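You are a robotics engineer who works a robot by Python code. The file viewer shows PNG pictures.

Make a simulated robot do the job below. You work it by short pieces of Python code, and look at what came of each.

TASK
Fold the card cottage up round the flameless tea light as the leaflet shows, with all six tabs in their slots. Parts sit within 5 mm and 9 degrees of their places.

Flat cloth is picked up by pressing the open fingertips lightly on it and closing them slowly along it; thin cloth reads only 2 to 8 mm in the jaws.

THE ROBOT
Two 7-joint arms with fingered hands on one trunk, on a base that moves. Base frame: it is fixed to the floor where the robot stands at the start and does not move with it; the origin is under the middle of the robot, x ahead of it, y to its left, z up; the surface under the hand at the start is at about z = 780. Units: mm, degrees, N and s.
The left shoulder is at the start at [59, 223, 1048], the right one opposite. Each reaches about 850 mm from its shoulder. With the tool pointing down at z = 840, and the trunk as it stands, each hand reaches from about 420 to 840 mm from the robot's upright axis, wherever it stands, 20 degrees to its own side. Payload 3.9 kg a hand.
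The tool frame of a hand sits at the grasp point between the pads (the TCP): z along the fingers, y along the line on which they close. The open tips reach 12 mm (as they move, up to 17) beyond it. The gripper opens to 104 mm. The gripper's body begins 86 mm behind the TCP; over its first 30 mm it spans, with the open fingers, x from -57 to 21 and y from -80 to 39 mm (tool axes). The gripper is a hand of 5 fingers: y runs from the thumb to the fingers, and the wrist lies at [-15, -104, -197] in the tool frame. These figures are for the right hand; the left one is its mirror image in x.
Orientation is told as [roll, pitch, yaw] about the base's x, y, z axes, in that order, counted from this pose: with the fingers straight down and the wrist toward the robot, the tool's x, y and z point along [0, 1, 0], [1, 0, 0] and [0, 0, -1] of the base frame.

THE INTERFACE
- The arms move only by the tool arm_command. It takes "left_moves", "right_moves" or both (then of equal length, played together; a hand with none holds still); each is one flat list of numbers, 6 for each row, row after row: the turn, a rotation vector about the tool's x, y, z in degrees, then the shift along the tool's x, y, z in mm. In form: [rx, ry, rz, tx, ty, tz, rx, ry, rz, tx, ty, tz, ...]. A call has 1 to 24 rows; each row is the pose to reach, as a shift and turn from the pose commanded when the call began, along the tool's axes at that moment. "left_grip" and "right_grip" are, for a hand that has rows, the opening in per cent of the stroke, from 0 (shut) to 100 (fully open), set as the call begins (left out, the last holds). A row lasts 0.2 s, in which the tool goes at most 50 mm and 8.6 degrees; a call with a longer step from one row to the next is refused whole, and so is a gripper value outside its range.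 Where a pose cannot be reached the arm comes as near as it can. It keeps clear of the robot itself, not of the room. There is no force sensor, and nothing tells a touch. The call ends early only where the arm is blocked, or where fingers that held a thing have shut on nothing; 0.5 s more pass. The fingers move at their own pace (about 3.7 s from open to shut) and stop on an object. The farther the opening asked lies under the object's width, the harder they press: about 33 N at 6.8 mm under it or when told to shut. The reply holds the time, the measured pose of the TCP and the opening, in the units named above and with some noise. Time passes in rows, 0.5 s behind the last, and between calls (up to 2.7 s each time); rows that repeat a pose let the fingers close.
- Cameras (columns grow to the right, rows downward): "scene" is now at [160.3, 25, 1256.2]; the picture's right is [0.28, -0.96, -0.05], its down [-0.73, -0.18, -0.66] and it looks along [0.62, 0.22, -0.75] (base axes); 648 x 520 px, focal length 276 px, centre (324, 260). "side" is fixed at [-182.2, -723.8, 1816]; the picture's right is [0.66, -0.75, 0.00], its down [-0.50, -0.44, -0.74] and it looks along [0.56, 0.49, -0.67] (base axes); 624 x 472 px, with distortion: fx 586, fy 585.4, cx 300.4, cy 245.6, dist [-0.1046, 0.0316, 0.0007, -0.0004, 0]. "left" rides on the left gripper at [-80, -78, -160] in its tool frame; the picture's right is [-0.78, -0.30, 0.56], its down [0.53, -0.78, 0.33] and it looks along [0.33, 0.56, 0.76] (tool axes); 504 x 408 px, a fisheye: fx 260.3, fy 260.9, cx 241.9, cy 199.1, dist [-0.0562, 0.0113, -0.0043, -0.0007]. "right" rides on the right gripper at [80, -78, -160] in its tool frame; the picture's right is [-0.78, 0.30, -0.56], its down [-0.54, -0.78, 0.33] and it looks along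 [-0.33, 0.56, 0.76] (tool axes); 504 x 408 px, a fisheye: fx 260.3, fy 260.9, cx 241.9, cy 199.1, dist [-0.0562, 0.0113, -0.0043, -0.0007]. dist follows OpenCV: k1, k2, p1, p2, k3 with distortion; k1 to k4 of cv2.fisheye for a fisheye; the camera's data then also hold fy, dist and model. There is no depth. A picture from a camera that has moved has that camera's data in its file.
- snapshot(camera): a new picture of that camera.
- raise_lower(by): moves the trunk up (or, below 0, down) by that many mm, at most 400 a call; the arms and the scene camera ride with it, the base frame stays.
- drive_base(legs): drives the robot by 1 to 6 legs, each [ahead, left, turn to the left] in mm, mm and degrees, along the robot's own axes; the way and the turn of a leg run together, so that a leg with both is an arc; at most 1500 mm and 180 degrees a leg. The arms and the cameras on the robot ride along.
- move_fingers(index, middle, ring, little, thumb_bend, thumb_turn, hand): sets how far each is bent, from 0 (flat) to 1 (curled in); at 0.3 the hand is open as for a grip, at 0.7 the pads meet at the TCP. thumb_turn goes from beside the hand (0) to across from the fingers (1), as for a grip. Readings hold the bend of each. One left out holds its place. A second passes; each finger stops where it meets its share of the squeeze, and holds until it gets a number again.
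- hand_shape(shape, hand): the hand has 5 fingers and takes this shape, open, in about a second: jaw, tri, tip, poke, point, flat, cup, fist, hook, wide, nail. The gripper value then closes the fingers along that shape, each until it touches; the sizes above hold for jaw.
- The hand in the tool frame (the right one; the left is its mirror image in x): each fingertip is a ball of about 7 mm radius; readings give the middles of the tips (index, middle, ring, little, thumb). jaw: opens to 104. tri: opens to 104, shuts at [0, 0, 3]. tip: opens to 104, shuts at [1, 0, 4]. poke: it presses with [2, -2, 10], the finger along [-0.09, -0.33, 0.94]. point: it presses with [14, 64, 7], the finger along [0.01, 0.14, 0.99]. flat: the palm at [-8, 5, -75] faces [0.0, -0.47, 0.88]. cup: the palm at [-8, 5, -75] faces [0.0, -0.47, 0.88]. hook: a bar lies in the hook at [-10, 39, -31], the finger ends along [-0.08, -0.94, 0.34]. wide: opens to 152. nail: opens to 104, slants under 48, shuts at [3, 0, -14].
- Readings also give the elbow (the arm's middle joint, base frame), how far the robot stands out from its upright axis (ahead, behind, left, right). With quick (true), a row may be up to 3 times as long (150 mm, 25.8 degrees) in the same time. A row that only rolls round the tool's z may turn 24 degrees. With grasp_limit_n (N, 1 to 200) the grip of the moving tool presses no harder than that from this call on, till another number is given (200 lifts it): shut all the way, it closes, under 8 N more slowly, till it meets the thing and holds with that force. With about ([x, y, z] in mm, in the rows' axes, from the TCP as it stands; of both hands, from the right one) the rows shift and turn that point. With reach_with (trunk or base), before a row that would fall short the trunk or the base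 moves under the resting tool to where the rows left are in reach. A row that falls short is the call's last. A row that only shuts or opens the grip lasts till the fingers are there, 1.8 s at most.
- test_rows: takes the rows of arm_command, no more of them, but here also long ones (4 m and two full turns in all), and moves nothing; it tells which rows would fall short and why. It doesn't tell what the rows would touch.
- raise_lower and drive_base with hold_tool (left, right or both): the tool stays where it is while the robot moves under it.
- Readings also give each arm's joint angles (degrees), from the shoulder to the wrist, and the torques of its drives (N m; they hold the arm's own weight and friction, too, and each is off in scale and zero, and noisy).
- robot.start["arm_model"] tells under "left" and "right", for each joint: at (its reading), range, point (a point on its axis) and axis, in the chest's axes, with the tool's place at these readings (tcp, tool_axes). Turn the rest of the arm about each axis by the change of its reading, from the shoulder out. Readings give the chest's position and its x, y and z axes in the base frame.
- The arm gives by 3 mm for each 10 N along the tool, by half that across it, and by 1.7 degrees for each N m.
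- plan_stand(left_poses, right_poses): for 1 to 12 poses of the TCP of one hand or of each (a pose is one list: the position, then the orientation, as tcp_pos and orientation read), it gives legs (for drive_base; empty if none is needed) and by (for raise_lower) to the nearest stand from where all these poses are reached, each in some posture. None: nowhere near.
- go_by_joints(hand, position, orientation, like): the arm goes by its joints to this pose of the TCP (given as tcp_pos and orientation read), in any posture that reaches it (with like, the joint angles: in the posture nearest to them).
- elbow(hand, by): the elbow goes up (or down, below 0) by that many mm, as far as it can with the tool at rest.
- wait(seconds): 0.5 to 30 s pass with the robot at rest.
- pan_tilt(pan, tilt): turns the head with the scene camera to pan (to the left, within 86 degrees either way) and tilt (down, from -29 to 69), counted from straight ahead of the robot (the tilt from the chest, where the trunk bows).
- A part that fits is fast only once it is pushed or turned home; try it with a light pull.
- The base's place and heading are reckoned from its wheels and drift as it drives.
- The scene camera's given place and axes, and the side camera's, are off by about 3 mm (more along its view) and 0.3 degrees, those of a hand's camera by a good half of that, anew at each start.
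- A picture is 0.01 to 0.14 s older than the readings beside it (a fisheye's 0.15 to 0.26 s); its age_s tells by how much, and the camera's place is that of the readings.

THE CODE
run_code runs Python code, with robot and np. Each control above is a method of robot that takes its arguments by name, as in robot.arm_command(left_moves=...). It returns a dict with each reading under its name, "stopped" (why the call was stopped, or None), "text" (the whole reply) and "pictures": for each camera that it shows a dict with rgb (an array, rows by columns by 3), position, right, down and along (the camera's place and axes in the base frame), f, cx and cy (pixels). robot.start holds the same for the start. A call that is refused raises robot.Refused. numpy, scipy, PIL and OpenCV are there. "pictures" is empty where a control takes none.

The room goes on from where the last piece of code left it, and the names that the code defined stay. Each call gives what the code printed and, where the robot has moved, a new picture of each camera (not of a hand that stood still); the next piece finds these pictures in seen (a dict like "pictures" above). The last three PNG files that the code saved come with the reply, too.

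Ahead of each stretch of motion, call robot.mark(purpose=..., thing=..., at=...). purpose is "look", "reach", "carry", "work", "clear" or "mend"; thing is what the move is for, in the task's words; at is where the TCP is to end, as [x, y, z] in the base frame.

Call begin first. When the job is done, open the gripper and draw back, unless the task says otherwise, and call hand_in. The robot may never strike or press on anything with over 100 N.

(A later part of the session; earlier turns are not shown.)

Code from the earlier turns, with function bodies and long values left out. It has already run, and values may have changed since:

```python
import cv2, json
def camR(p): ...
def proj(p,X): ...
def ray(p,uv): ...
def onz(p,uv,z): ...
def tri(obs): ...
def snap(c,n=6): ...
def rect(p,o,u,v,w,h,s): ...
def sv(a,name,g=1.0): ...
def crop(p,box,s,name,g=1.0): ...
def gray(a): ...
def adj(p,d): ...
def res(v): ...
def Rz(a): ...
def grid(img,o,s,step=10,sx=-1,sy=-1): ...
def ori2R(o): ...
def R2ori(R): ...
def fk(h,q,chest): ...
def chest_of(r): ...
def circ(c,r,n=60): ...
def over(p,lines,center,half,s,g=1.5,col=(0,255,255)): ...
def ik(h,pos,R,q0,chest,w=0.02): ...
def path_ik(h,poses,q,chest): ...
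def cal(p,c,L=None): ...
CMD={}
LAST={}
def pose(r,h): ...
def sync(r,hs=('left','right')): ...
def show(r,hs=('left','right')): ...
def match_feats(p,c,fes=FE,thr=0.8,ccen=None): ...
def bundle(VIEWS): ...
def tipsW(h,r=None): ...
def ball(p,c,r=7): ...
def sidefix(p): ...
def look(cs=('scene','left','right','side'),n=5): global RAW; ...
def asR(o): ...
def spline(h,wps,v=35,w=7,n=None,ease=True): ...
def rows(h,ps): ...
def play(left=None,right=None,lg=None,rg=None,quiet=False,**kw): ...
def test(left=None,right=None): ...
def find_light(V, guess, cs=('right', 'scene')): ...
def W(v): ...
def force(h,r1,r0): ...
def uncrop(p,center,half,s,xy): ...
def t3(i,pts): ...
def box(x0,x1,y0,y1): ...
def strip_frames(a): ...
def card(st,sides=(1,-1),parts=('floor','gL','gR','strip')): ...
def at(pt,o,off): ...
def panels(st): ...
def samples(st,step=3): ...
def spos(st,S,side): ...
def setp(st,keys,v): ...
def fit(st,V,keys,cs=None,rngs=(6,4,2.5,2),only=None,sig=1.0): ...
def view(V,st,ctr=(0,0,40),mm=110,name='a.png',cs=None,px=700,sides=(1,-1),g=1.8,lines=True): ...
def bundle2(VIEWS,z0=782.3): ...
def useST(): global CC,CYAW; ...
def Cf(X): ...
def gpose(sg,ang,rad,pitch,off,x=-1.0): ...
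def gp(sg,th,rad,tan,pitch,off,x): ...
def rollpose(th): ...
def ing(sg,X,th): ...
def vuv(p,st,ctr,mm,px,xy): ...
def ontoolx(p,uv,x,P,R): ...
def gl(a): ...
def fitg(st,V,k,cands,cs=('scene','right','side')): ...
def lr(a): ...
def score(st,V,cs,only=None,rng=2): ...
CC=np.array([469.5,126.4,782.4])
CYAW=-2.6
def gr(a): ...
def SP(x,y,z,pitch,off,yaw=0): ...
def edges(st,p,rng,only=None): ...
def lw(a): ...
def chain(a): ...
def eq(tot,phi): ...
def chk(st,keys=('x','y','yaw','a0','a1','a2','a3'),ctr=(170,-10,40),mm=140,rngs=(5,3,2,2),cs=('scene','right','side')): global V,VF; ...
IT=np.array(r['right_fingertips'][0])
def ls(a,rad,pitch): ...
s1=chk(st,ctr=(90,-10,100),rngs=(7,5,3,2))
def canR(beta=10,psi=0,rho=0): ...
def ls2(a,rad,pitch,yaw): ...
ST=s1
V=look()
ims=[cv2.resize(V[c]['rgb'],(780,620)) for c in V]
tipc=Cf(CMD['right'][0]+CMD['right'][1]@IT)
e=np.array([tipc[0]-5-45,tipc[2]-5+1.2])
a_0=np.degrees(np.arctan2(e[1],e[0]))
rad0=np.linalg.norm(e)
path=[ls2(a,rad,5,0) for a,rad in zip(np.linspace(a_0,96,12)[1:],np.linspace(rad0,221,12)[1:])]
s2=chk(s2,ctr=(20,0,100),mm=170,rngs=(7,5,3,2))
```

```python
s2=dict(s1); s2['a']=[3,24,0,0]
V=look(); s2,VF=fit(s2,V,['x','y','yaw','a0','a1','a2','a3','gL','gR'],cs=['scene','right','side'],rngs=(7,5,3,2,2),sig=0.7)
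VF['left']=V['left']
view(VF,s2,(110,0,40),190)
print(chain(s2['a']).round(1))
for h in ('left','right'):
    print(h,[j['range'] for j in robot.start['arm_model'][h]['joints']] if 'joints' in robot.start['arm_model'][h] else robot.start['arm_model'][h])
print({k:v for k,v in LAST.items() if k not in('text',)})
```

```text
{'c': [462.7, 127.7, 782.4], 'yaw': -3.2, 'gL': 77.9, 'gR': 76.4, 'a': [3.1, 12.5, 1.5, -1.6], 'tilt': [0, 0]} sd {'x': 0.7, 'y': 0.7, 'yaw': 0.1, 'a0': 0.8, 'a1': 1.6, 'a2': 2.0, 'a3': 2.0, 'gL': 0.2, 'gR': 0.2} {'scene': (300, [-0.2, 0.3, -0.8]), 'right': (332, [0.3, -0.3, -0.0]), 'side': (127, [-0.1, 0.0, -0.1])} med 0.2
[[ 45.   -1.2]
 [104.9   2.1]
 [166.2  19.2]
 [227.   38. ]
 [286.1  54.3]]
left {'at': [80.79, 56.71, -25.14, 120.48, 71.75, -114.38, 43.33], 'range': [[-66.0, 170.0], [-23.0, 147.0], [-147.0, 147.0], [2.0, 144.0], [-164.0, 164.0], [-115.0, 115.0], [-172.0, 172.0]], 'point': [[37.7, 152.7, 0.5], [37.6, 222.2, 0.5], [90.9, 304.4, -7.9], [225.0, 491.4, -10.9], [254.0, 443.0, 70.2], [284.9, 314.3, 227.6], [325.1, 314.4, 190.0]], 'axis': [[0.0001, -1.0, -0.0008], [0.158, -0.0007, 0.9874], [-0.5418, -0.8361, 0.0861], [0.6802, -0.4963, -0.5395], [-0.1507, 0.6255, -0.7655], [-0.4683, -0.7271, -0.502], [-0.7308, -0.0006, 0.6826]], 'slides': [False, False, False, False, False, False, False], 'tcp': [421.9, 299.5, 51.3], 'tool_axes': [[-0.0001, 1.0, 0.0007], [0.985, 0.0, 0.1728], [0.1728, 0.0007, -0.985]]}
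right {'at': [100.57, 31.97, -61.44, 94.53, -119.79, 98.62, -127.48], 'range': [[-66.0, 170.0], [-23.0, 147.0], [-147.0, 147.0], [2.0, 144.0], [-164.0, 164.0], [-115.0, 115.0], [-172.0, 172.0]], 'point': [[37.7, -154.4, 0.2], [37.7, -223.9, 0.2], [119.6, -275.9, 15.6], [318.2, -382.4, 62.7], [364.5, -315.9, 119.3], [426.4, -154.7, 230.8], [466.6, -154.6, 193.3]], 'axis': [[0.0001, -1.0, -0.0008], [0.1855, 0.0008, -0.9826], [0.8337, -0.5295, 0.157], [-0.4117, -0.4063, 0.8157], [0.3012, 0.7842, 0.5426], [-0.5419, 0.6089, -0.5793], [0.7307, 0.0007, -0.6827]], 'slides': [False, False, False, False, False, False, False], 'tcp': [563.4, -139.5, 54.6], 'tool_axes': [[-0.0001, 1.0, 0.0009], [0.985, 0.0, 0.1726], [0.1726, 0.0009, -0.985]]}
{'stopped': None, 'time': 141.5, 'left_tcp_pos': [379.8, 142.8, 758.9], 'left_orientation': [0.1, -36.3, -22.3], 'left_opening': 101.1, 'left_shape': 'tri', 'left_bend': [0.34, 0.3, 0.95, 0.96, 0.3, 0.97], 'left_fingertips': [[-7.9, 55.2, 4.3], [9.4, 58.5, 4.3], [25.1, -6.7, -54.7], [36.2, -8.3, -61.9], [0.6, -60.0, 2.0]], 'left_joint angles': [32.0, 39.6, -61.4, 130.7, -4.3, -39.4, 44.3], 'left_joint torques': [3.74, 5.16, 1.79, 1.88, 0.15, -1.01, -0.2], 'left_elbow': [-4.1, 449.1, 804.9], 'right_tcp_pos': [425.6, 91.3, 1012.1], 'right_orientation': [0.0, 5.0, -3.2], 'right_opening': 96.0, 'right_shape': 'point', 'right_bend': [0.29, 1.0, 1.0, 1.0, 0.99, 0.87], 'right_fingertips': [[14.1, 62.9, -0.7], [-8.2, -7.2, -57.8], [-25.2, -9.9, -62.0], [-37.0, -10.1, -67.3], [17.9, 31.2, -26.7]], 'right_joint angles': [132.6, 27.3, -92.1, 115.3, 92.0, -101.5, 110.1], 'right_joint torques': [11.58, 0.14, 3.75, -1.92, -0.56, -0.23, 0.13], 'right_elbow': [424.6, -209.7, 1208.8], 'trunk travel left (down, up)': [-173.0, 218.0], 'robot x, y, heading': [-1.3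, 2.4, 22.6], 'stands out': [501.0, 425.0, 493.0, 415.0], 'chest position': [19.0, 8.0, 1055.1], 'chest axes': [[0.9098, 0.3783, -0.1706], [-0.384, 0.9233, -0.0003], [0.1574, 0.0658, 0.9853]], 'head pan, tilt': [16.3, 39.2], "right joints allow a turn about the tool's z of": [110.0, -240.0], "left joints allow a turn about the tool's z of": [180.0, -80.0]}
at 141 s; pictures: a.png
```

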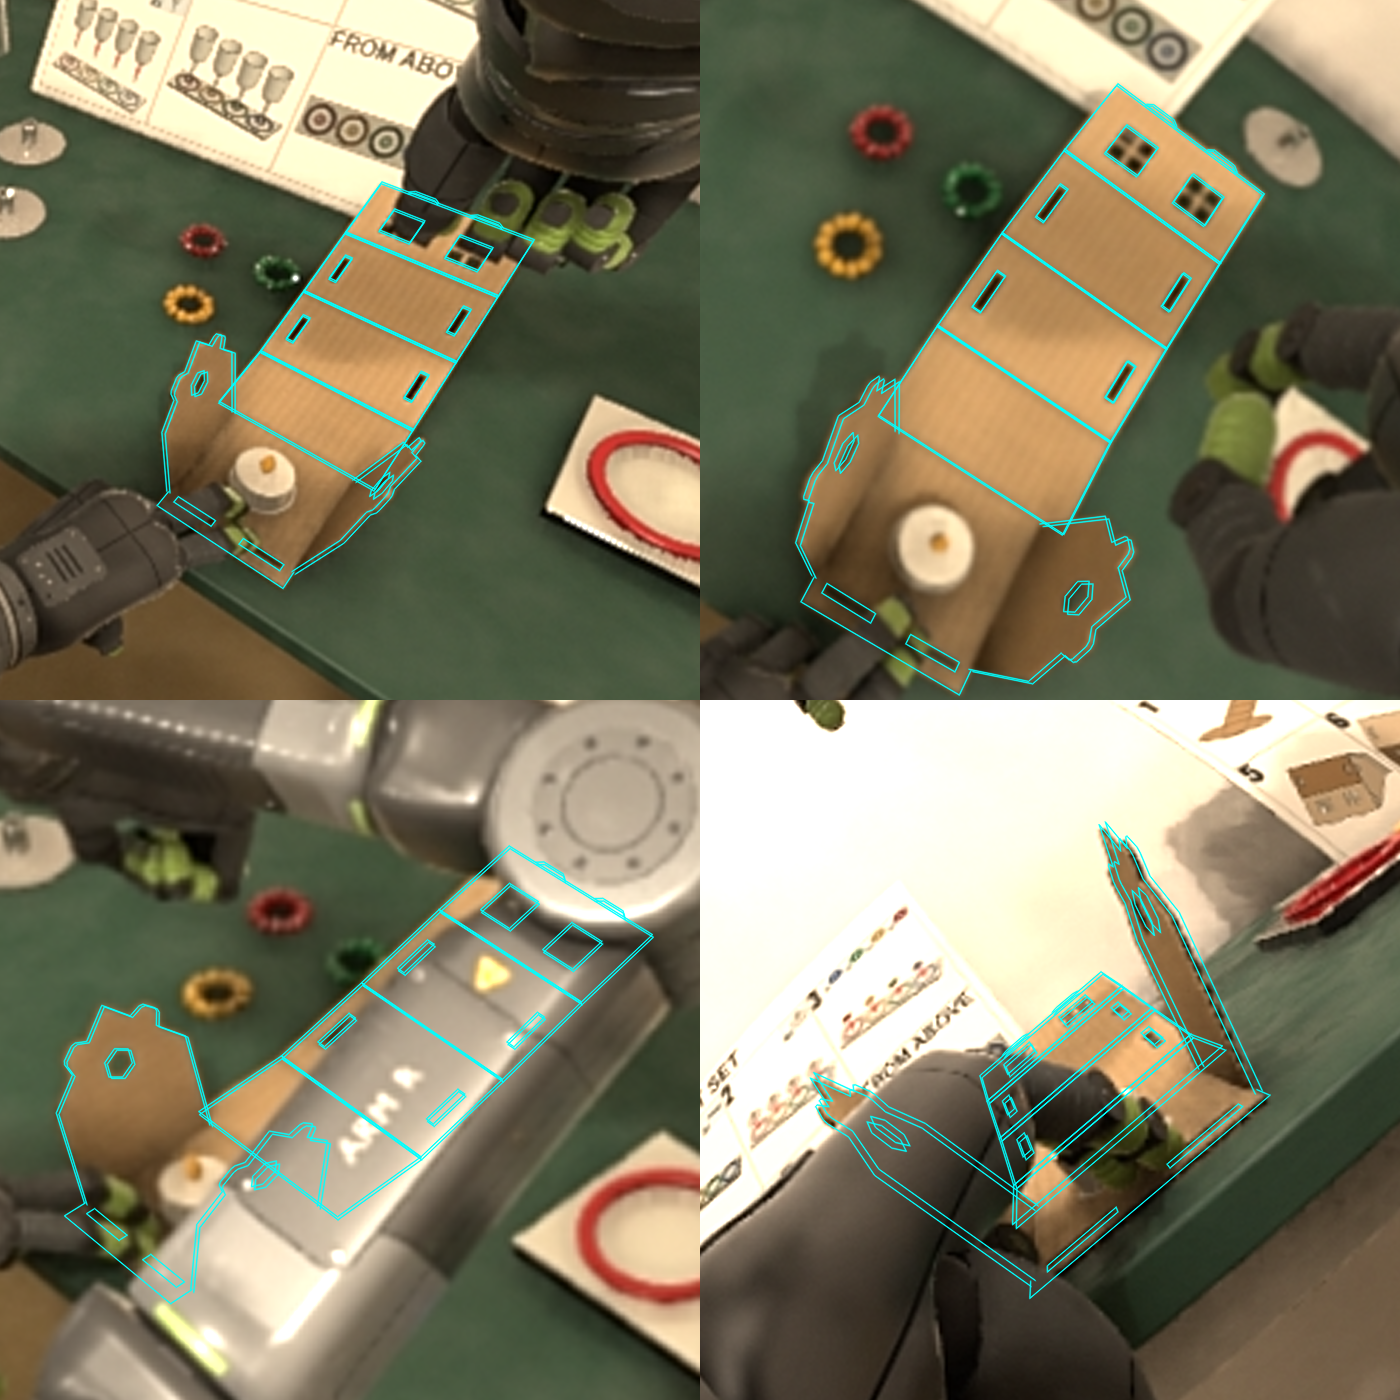

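```python
ST=s2; useST()
TL=np.array(LAST['left_fingertips'])
p0,R0l=CMD['left']
wps=[(p0+[-6,2,30],R0l),(W([-105,10,38]),canR(25,-14,50)),(W([-72,0,58]),canR(12,-6))]
pl=spline('left',wps,v=25,w=7)
for p,R in pl:
    print(Cf(p).round(), [Cf(p+R@t).round().tolist() for t in TL[[0,1,3,4]]],'wrist',Cf(p+R@[15,-104,-197]).round(),'cam',Cf(p+R@[-80,-78,-160]).round())
test(left=pl+[(W([-15,0,46]),canR(12,-6))])
path_ik('left',[('a',)+wps[0],('b',)+wps[1],('c',)+wps[2],('d',W([-15,0,46]),canR(12,-6))],np.array(LAST['left_joint angles']),chest_of(LAST))
```

```text
[-85.  12. -23.] [[-43.0, -11.0, 5.0], [-34.0, 5.0, 7.0], [-114.0, 60.0, 23.0], [-130.0, 28.0, -59.0]] wrist [-268.   90.   79.] cam [-258.  -13.   64.]
[-87.  13. -14.] [[-44.0, -10.0, 15.0], [-36.0, 5.0, 17.0], [-115.0, 61.0, 32.0], [-132.0, 29.0, -50.0]] wrist [-270.   91.   88.] cam [-260.  -13.   73.]
[-89.  13.  -5.] [[-46.0, -10.0, 23.0], [-38.0, 6.0, 25.0], [-117.0, 61.0, 41.0], [-134.0, 29.0, -41.0]] wrist [-271.   91.   97.] cam [-262.  -12.   81.]
[-90.  13.   0.] [[-47.0, -9.0, 28.0], [-39.0, 6.0, 30.0], [-118.0, 61.0, 46.0], [-135.0, 29.0, -36.0]] wrist [-273.   91.  102.] cam [-263.  -12.   86.]
[-92.  13.   4.] [[-49.0, -9.0, 33.0], [-41.0, 6.0, 35.0], [-121.0, 61.0, 50.0], [-137.0, 29.0, -32.0]] wrist [-275.   91.  104.] cam [-265.  -13.   90.]
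[-93.  13.   9.] [[-51.0, -8.0, 38.0], [-43.0, 8.0, 40.0], [-124.0, 62.0, 53.0], [-138.0, 27.0, -29.0]] wrist [-280.   90.  105.] cam [-267.  -14.   92.]
[-95.  13.  13.] [[-53.0, -6.0, 45.0], [-45.0, 10.0, 46.0], [-128.0, 62.0, 55.0], [-139.0, 24.0, -26.0]] wrist [-286.   88.  102.] cam [-270.  -16.   94.]
[-97.  13.  18.] [[-55.0, -3.0, 51.0], [-48.0, 14.0, 52.0], [-133.0, 62.0, 55.0], [-140.0, 20.0, -23.0]] wrist [-293.   84.   96.] cam [-274.  -20.   94.]
[-99.  12.  22.] [[-58.0, 2.0, 58.0], [-52.0, 18.0, 58.0], [-139.0, 62.0, 54.0], [-141.0, 15.0, -21.0]] wrist [-302.   77.   87.] cam [-277.  -25.   93.]
[-101.   12.   25.] [[-61.0, 7.0, 64.0], [-56.0, 24.0, 63.0], [-146.0, 62.0, 52.0], [-140.0, 8.0, -20.0]] wrist [-311.   68.   75.] cam [-280.  -31.   91.]
[-102.   11.   29.] [[-65.0, 14.0, 70.0], [-61.0, 31.0, 67.0], [-153.0, 60.0, 48.0], [-139.0, -0.0, -17.0]] wrist [-319.   55.   62.] cam [-281.  -39.   89.]
[-104.   11.   32.] [[-69.0, 21.0, 74.0], [-67.0, 37.0, 70.0], [-159.0, 57.0, 43.0], [-137.0, -8.0, -14.0]] wrist [-325.   39.   50.] cam [-281.  -48.   89.]
[-105.   11.   35.] [[-72.0, 27.0, 77.0], [-71.0, 44.0, 71.0], [-163.0, 53.0, 39.0], [-134.0, -16.0, -10.0]] wrist [-327.   23.   42.] cam [-279.  -56.   92.]
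[-105.   10.   38.] [[-75.0, 33.0, 79.0], [-74.0, 49.0, 71.0], [-166.0, 48.0, 37.0], [-131.0, -23.0, -5.0]] wrist [-328.    9.   40.] cam [-276.  -62.   98.]
[-104.    9.   41.] [[-76.0, 37.0, 80.0], [-76.0, 52.0, 71.0], [-168.0, 44.0, 37.0], [-129.0, -28.0, 1.0]] wrist [-327.   -4.   42.] cam [-272.  -66.  106.]
[-103.    9.   44.] [[-76.0, 42.0, 80.0], [-77.0, 56.0, 70.0], [-168.0, 39.0, 36.0], [-125.0, -34.0, 8.0]] wrist [-325.  -16.   45.] cam [-267.  -69.  115.]
[-101.    8.   47.] [[-76.0, 45.0, 80.0], [-78.0, 58.0, 68.0], [-167.0, 35.0, 35.0], [-120.0, -39.0, 14.0]] wrist [-321.  -27.   48.] cam [-262.  -71.  123.]
[-98.   7.  49.] [[-75.0, 48.0, 79.0], [-77.0, 60.0, 67.0], [-165.0, 30.0, 35.0], [-115.0, -43.0, 20.0]] wrist [-316.  -38.   52.] cam [-256.  -72.  131.]
[-95.   6.  51.] [[-74.0, 50.0, 78.0], [-76.0, 61.0, 64.0], [-162.0, 25.0, 35.0], [-109.0, -47.0, 26.0]] wrist [-311.  -47.   57.] cam [-250.  -73.  138.]
[-91.   5.  53.] [[-72.0, 52.0, 77.0], [-75.0, 61.0, 62.0], [-159.0, 20.0, 35.0], [-104.0, -50.0, 32.0]] wrist [-306.  -55.   61.] cam [-245.  -72.  145.]
[-88.   4.  54.] [[-70.0, 53.0, 75.0], [-73.0, 61.0, 60.0], [-156.0, 16.0, 35.0], [-99.0, -53.0, 37.0]] wrist [-301.  -61.   65.] cam [-240.  -71.  150.]
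[-85.   3.  55.] [[-68.0, 53.0, 73.0], [-72.0, 61.0, 57.0], [-153.0, 12.0, 35.0], [-94.0, -55.0, 41.0]] wrist [-296.  -67.   69.] cam [-235.  -70.  155.]
[-82.   2.  56.] [[-67.0, 54.0, 71.0], [-70.0, 61.0, 55.0], [-151.0, 9.0, 35.0], [-90.0, -56.0, 45.0]] wrist [-292.  -71.   73.] cam [-231.  -69.  159.]
[-79.   2.  57.] [[-65.0, 54.0, 70.0], [-68.0, 60.0, 53.0], [-148.0, 6.0, 35.0], [-86.0, -57.0, 49.0]] wrist [-288.  -75.   76.] cam [-228.  -67.  162.]
[-77.   1.  57.] [[-63.0, 54.0, 68.0], [-67.0, 59.0, 51.0], [-145.0, 4.0, 35.0], [-83.0, -58.0, 52.0]] wrist [-284.  -78.   79.] cam [-225.  -66.  165.]
[-74.   1.  58.] [[-62.0, 54.0, 66.0], [-65.0, 59.0, 50.0], [-143.0, 1.0, 35.0], [-80.0, -59.0, 54.0]] wrist [-281.  -81.   82.] cam [-222.  -64.  167.]
[-72.  -0.  58.] [[-60.0, 54.0, 65.0], [-64.0, 58.0, 48.0], [-141.0, -1.0, 35.0], [-76.0, -60.0, 57.0]] wrist [-278.  -83.   84.] cam [-219.  -63.  170.]
every row is in reach
left fingertips at the last pose, as now bent (base frame): [[462.0, 182.0, 836.0], [459.0, 186.0, 819.0], [388.0, 131.0, 816.0], [379.0, 131.0, 807.0], [440.0, 69.0, 828.0]]
left a [ 35.  41. -61. 134.   0. -44.  44.] err 0.0/0.0 elbow [  2. 459. 819.]
left b [-17.   4. -33. 133. -53. -17.  74.] err 0.0/0.0 elbow [-157.  186.  749.]
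left c [-22. -22. -42. 125. -80. -37. 123.] err 0.0/0.0 elbow [-111.   48.  786.]
left d [ -8. -22. -40. 115. -76. -43. 126.] err 0.0/0.0 elbow [-50.  75. 759.]
at 141 s; pictures: scene, side
```

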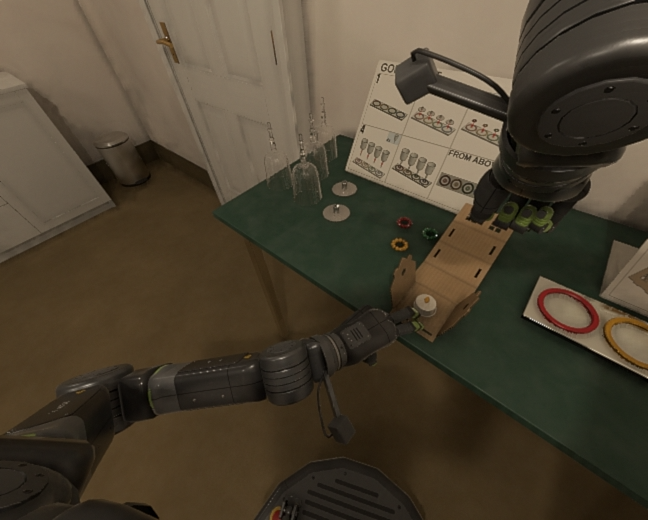

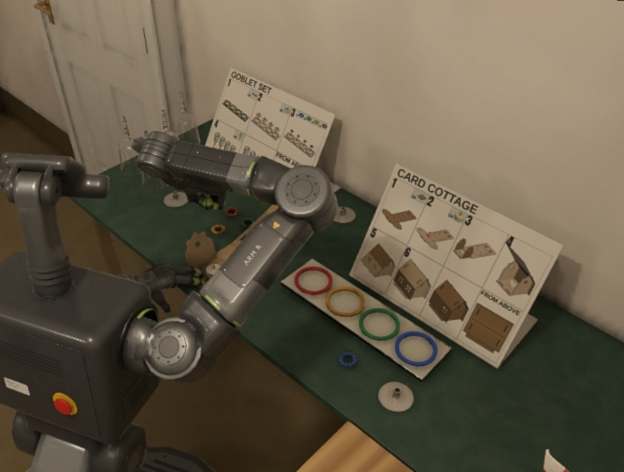

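```python
wps=[(p0+[-7,2,30],R0l),(W([-104,10,38]),canR(25,-14,50)),(W([-76,0,56]),canR(12,-6))]
pl=spline('left',wps,v=14,w=7,ease=False); print(len(pl))
robot.mark(purpose='reach',thing='card cottage: both gables',at=pl[-1][0].round().tolist())
r=play(left=pl,quiet=True)
if not r['stopped']:
    r=robot.move_fingers(index=0.2,middle=0.2,ring=0.95,little=0.7,thumb_bend=0.2,hand='left')
show(r); print(r['left_elbow'])
print([Cf(t).round(1).tolist() for t in tipsW('left')])
V=look(); view(V,s2,(-60,0,40),150,lines=False)
```

```text
20
t 147.9 stopped None
left [386.4, 131.2, 839.6] [-77.9, 0.0, 80.6] open 125.5 q [14.8, 6.2, -66.8, 125.9, -66.4, -84.2, 138.9] 
   tips [[-6.7, 73.3, -4.4], [10.8, 76.8, 0.4], [23.8, -13.8, -52.7], [36.6, -7.1, -42.2], [0.2, -67.7, -2.6]] bend [0.2, 0.2, 0.94, 0.85, 0.26, 0.97] 
   tau [3.82, -3.53, 0.81, 6.2, -0.98, 0.74, -0.13] cmd [386.8 131.9 838.4]
right [425.4, 91.1, 1010.6] [0.0, 5.1, -3.2] open 96.0 q [132.4, 27.3, -92.2, 115.2, 92.0, -101.4, 110.1] 
   tips [[14.1, 62.9, -0.7], [-8.2, -7.2, -57.8], [-25.2, -9.9, -62.0], [-37.0, -10.1, -67.3], [17.9, 31.2, -26.7]] bend [0.29, 1.0, 1.0, 1.0, 0.99, 0.87] 
   tau [11.98, 0.26, 3.93, -2.55, -0.66, -0.27, 0.13] cmd [ 424.7   91.5 1011.4]
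[-5.9, 257.7, 719.6]
[[-71.3, 72.4, 64.7], [-69.9, 75.8, 46.6], [-134.0, -8.4, 45.0], [-125.8, -2.5, 30.3], [-86.2, -67.8, 57.5]]
at 148 s; pictures: scene, left, side, a.png
```

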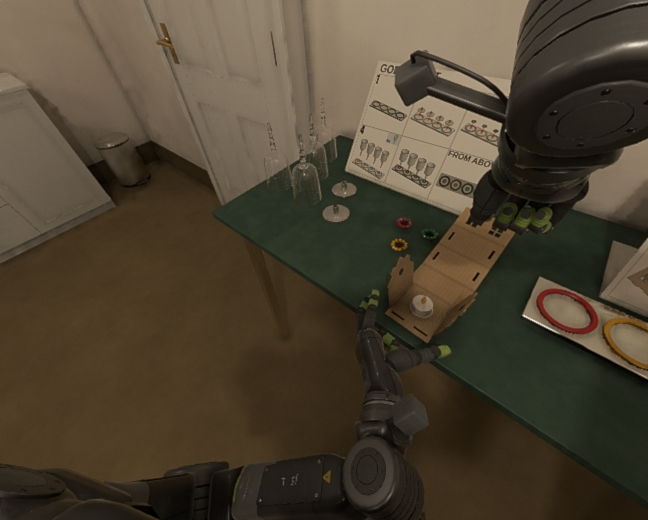

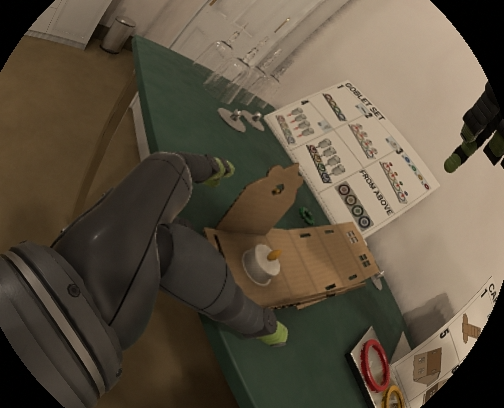

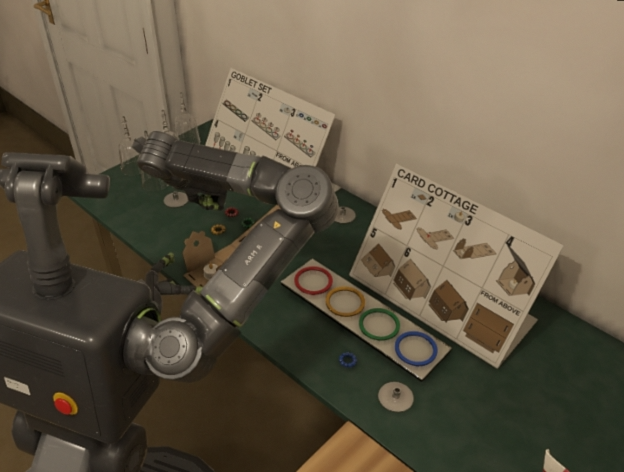

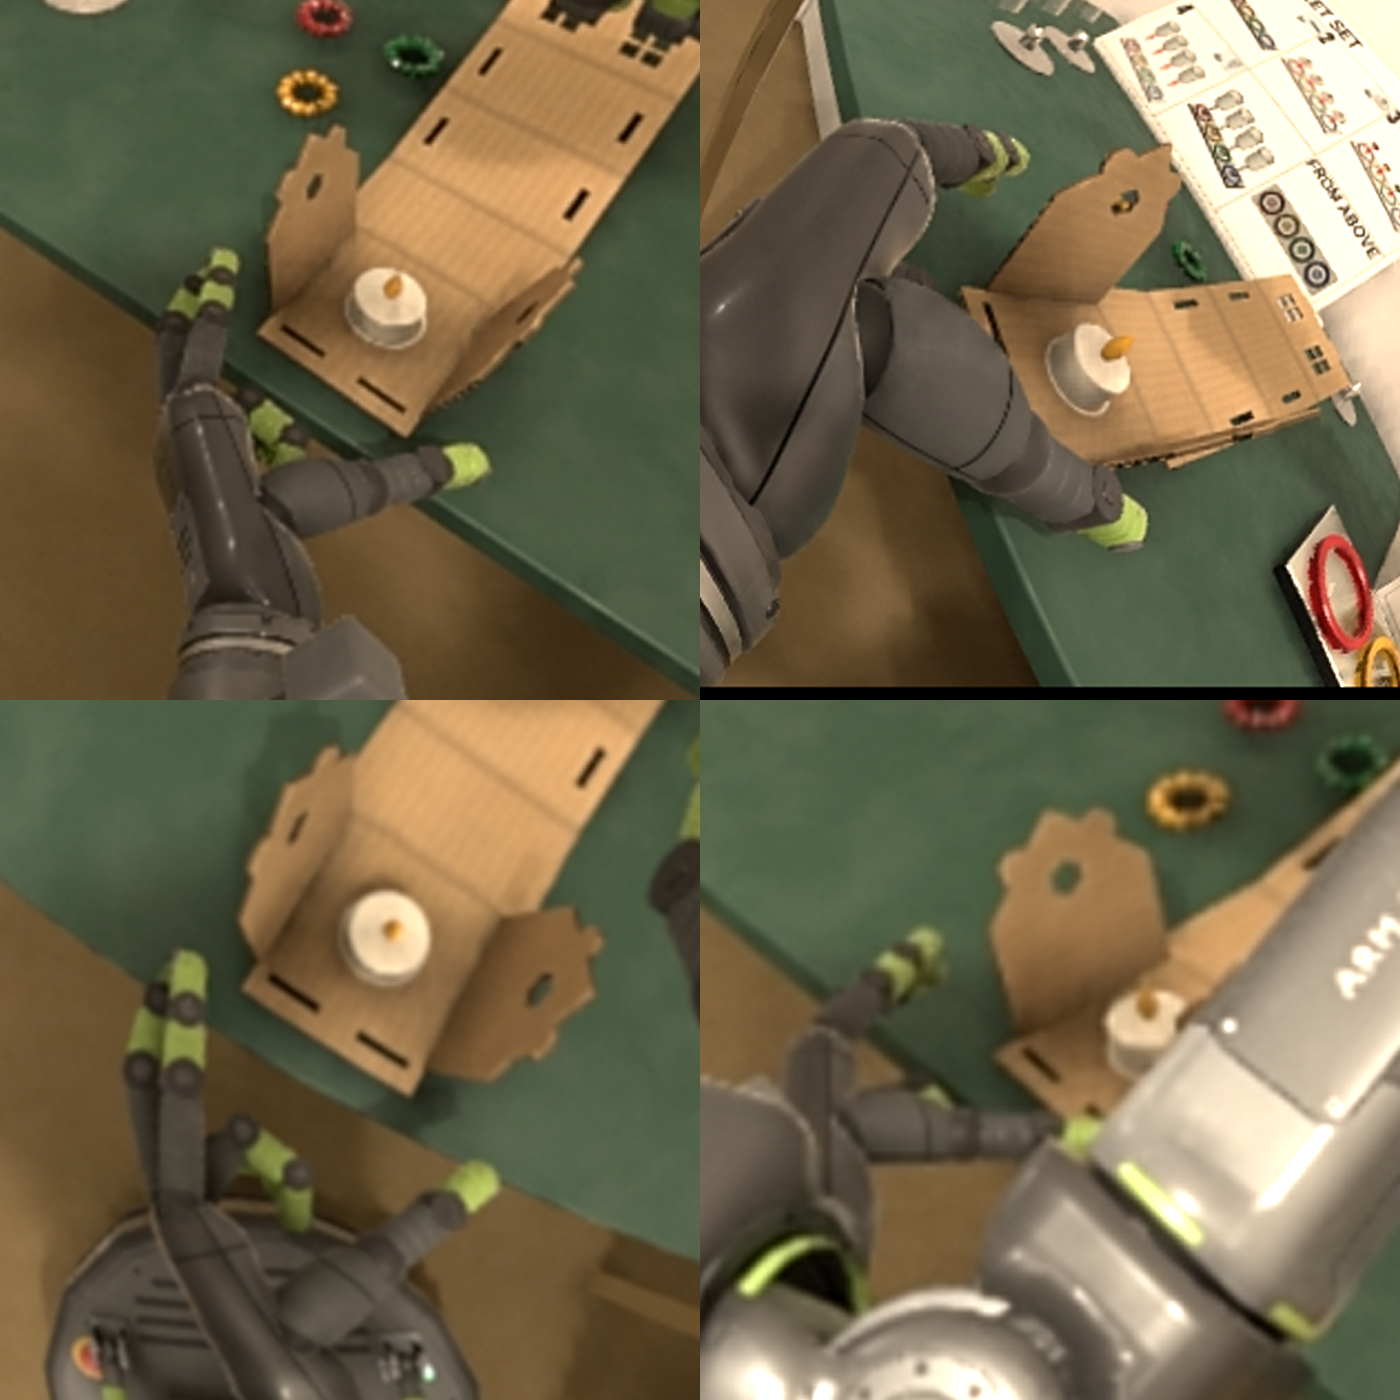

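```python
r=robot.snapshot(camera='right'); print([k for k in r if 'left' in k])
if 'left_fingertips' in r: show(r,['left'])
V=look()
def toolrect(p,h,xp,yr=(-110,110),zr=(-140,60),s=4):
    P,R=pose(LAST,h)
    ys=np.arange(yr[1],yr[0],-1/s); zs=np.arange(zr[1],zr[0],-1/s)
    Y,Z=np.meshgrid(ys,zs); X=P+np.stack([np.full(Y.shape,xp),Y,Z],-1).reshape(-1,3)@R.T
    uv=proj(p,X).reshape(Y.shape+(2,)).astype(np.float32)
    im=cv2.remap(np.clip(p['rgb']*2.0,0,255).astype(np.uint8),uv[...,0],uv[...,1],cv2.INTER_CUBIC)
    for y in range(-100,101,20):
        u=int((yr[1]-y)*s); cv2.line(im,(u,0),(u,im.shape[0]),(0,200,255),1); cv2.putText(im,str(y),(u+2,12),0,.4,(255,255,255))
    for z in range(-120,60,20):
        v=int((zr[1]-z)*s); cv2.line(im,(0,v),(im.shape[1],v),(0,200,255),1); cv2.putText(im,str(z),(2,v-2),0,.4,(255,255,255))
    return im
sv(np.hstack([toolrect(V['right'],'left',-3),toolrect(V['right'],'left',40)]),'a.png')
```

```text
[]
at 148 s; pictures: a.png
```

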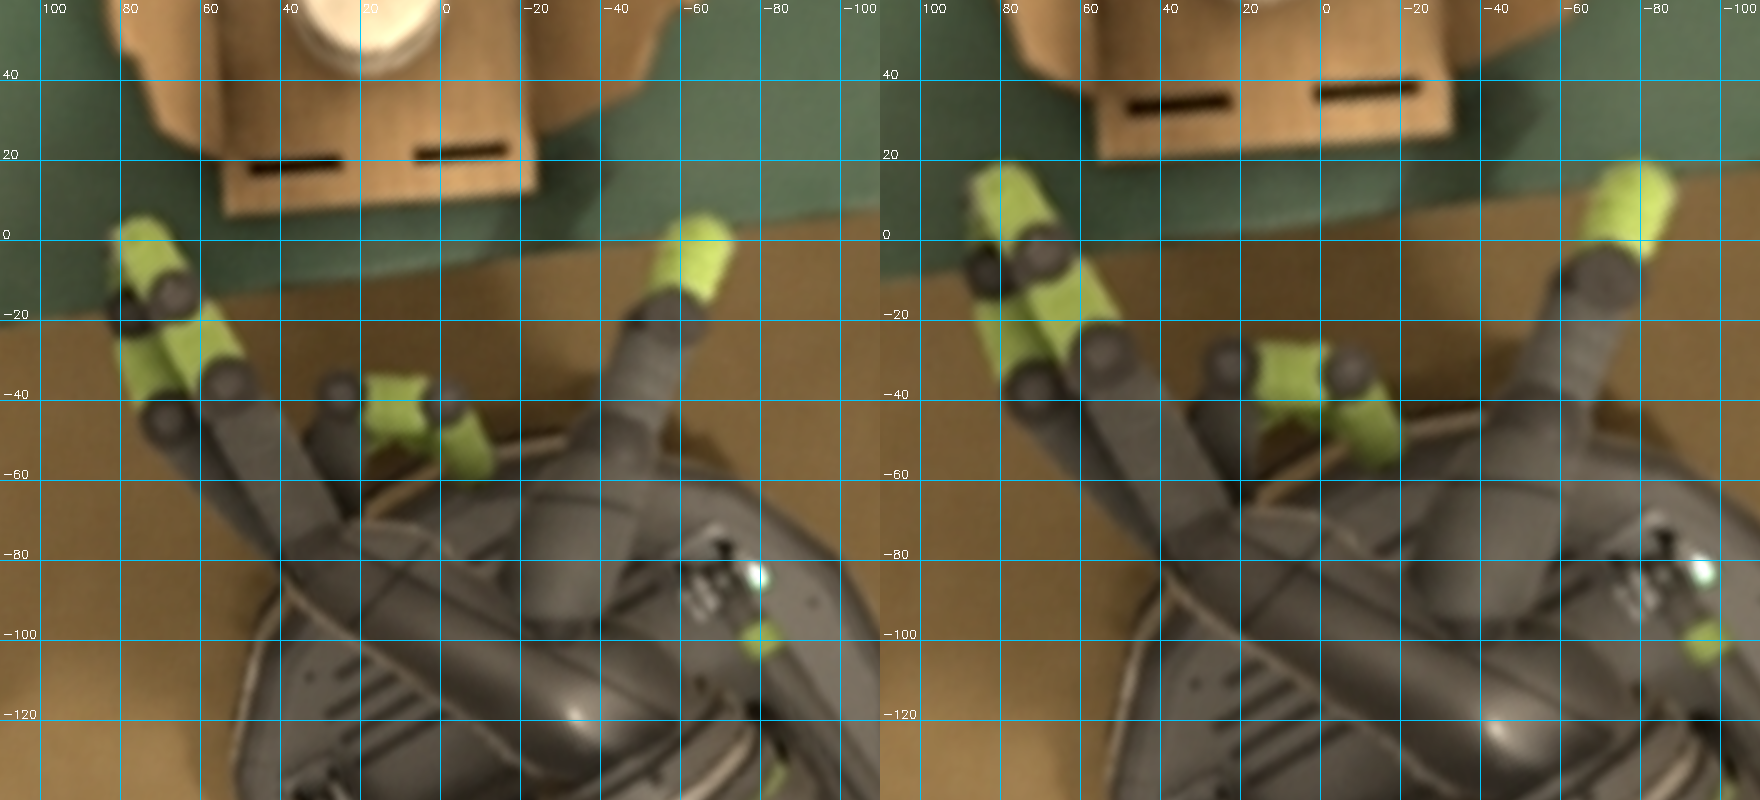

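```python
r=robot.move_fingers(index=0.1,middle=0.1,little=0.68,thumb_bend=0.1,hand='left'); show(r,['left']); print(r['text'][:500])
V=look(('right','scene'))
sv(np.hstack([toolrect(V['right'],'left',-3),toolrect(V['right'],'left',40)]),'a.png')
```

```text
t 149.2 stopped None
left [387.3, 131.1, 839.7] [-77.9, 0.0, 80.6] open 144.2 q [14.9, 6.2, -66.7, 125.8, -66.4, -84.1, 138.9] 
   tips [[-10.4, 83.9, -11.7], [11.1, 91.7, -8.2], [25.5, -14.2, -53.5], [38.8, 2.0, -20.5], [1.8, -75.0, -6.2]] bend [0.1, 0.1, 0.95, 0.75, 0.07, 0.97] 
   tau [3.85, -4.18, 0.8, 6.23, -0.99, 0.74, -0.11] cmd [386.8 131.9 838.4]
time: 149.2
left_tcp_pos: [387.3, 131.1, 839.7]
left_orientation: [-77.9, 0.0, 80.6]
left_opening: 144.2
left_shape: fingers
left_bend: [0.1, 0.1, 0.95, 0.75, 0.07, 0.97]
left_fingertips: [[-10.4, 83.9, -11.7], [11.1, 91.7, -8.2], [25.5, -14.2, -53.5], [38.8, 2.0, -20.5], [1.8, -75.0, -6.2]]
left_joint angles: [14.9, 6.2, -66.7, 125.8, -66.4, -84.1, 138.9]
left_joint torques: [3.85, -4.18, 0.8, 6.23, -0.99, 0.74, -0.11]
left_elbow: [-4.7, 257.2, 727.2]
right_tcp_pos: [425.4, 91.2, 1010.6]
right_
at 149 s; pictures: scene, left, side, a.png
```

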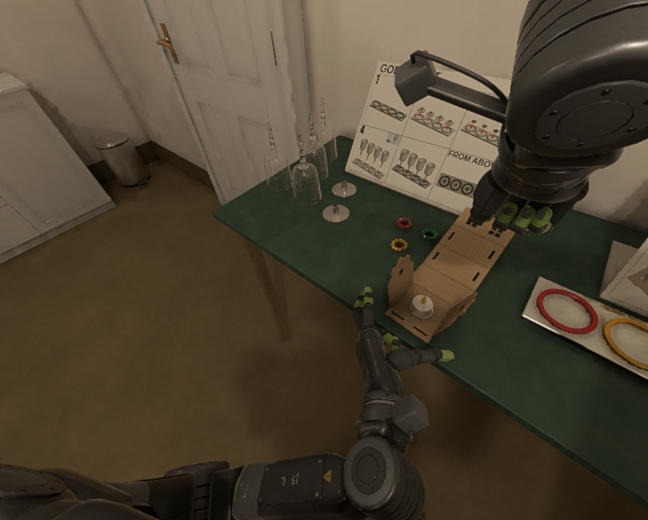

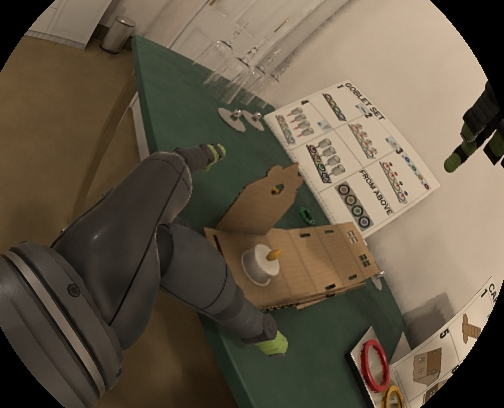

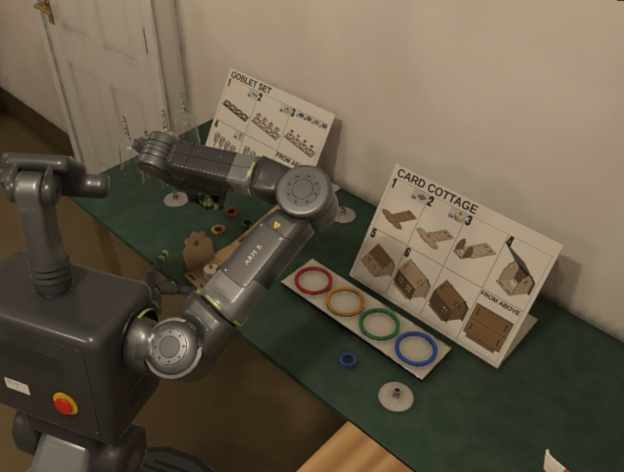

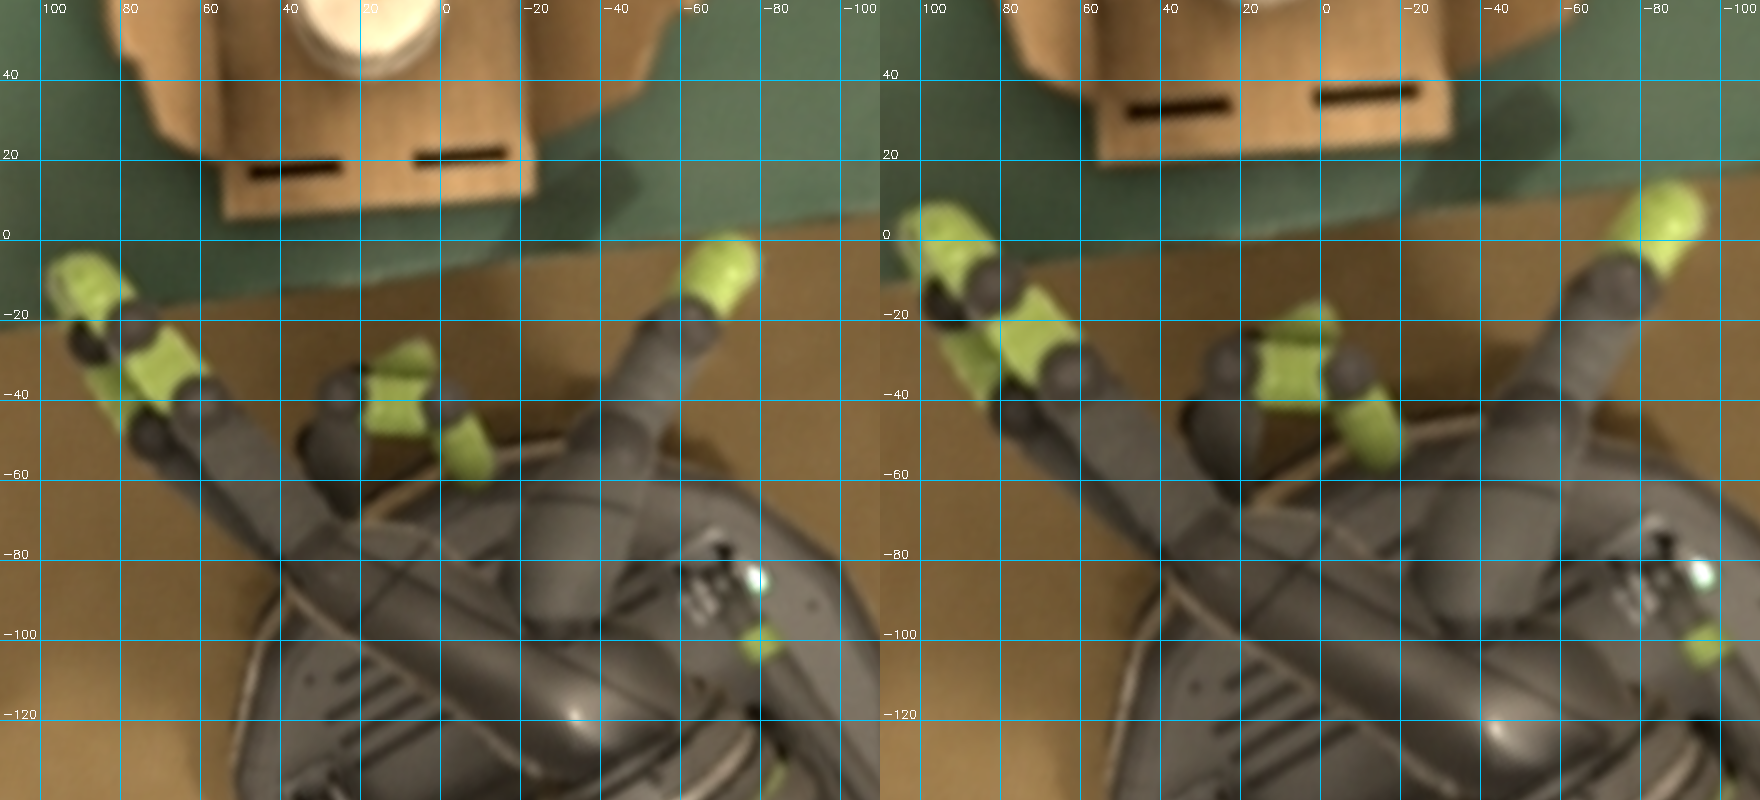

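```python
r=robot.move_fingers(index=0.0,middle=0.03,little=0.68,thumb_bend=0.0,hand='left'); show(r,['left'])
RC=canR(7,-8)
pl=spline('left',[(W([-32,-3,54]),RC)],v=10,w=3)
robot.mark(purpose='reach',thing='card cottage: both gables',at=pl[-1][0].round().tolist())
r=play(left=pl)
print([Cf(t).round(1).tolist() for t in tipsW('left')])
V=look(); s3,VF=fit(s2,V,['x','y','yaw','a0','a1','gL','gR'],cs=['scene','right','side'],rngs=(3,2,2),sig=0.7)
VF['left']=V['left']; view(VF,s3,(-30,0,40),105,sides=(-1,),name='b.png')
sv(np.hstack([toolrect(V['right'],'left',-3),toolrect(V['right'],'left',42)]),'a.png')
```

```text
t 150.2 stopped None
left [387.2, 131.1, 839.6] [-77.9, 0.0, 80.6] open 160.7 q [14.9, 6.1, -66.7, 125.8, -66.4, -84.1, 138.9] 
   tips [[-12.1, 96.8, -25.0], [10.4, 103.7, -15.6], [25.5, -14.2, -53.5], [42.1, 12.0, -12.5], [2.4, -78.5, -8.3]] bend [0.0, 0.02, 0.95, 0.69, 0.0, 0.97] 
   tau [3.78, -3.75, 0.8, 6.18, -0.97, 0.74, -0.13] cmd [386.8 131.9 838.4]
t 151.9 stopped None
left [432.0, 125.3, 836.0] [-83.1, -0.1, 79.2] open 160.4 q [19.5, 4.7, -64.6, 117.6, -65.3, -78.0, 146.5] 
   tips [[-11.2, 96.3, -24.9], [10.4, 103.7, -15.6], [25.5, -14.2, -53.5], [42.1, 12.0, -12.5], [2.4, -78.5, -8.3]] bend [0.0, 0.02, 0.95, 0.69, 0.0, 0.97] 
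   tau [5.61, -4.72, 1.48, 6.21, -0.94, 0.74, -0.17] cmd [430.5 126.5 836.4]
[[-40.9, 94.4, 67.9], [-33.3, 100.9, 45.3], [-88.0, -10.7, 34.7], [-46.2, 10.2, 13.3], [-49.3, -80.8, 52.1]]
{'c': [460.5, 132.3, 782.4], 'yaw': -5.0, 'gL': 77.8, 'gR': 76.5, 'a': [-0.1, 14.1, 1.5, -1.6], 'tilt': [0, 0]} sd {'x': 0.9, 'y': 1.4, 'yaw': 0.1, 'a0': 0.7, 'a1': 0.9, 'gL': 0.2, 'gR': 0.2} {'scene': (266, [0.8, 1.3, -2.0]), 'right': (327, [-0.6, -1.5, -0.8]), 'side': (144, [-0.0, 0.0, -0.1])} med 0.3
at 152 s; pictures: scene, left, side, b.png, a.png
```

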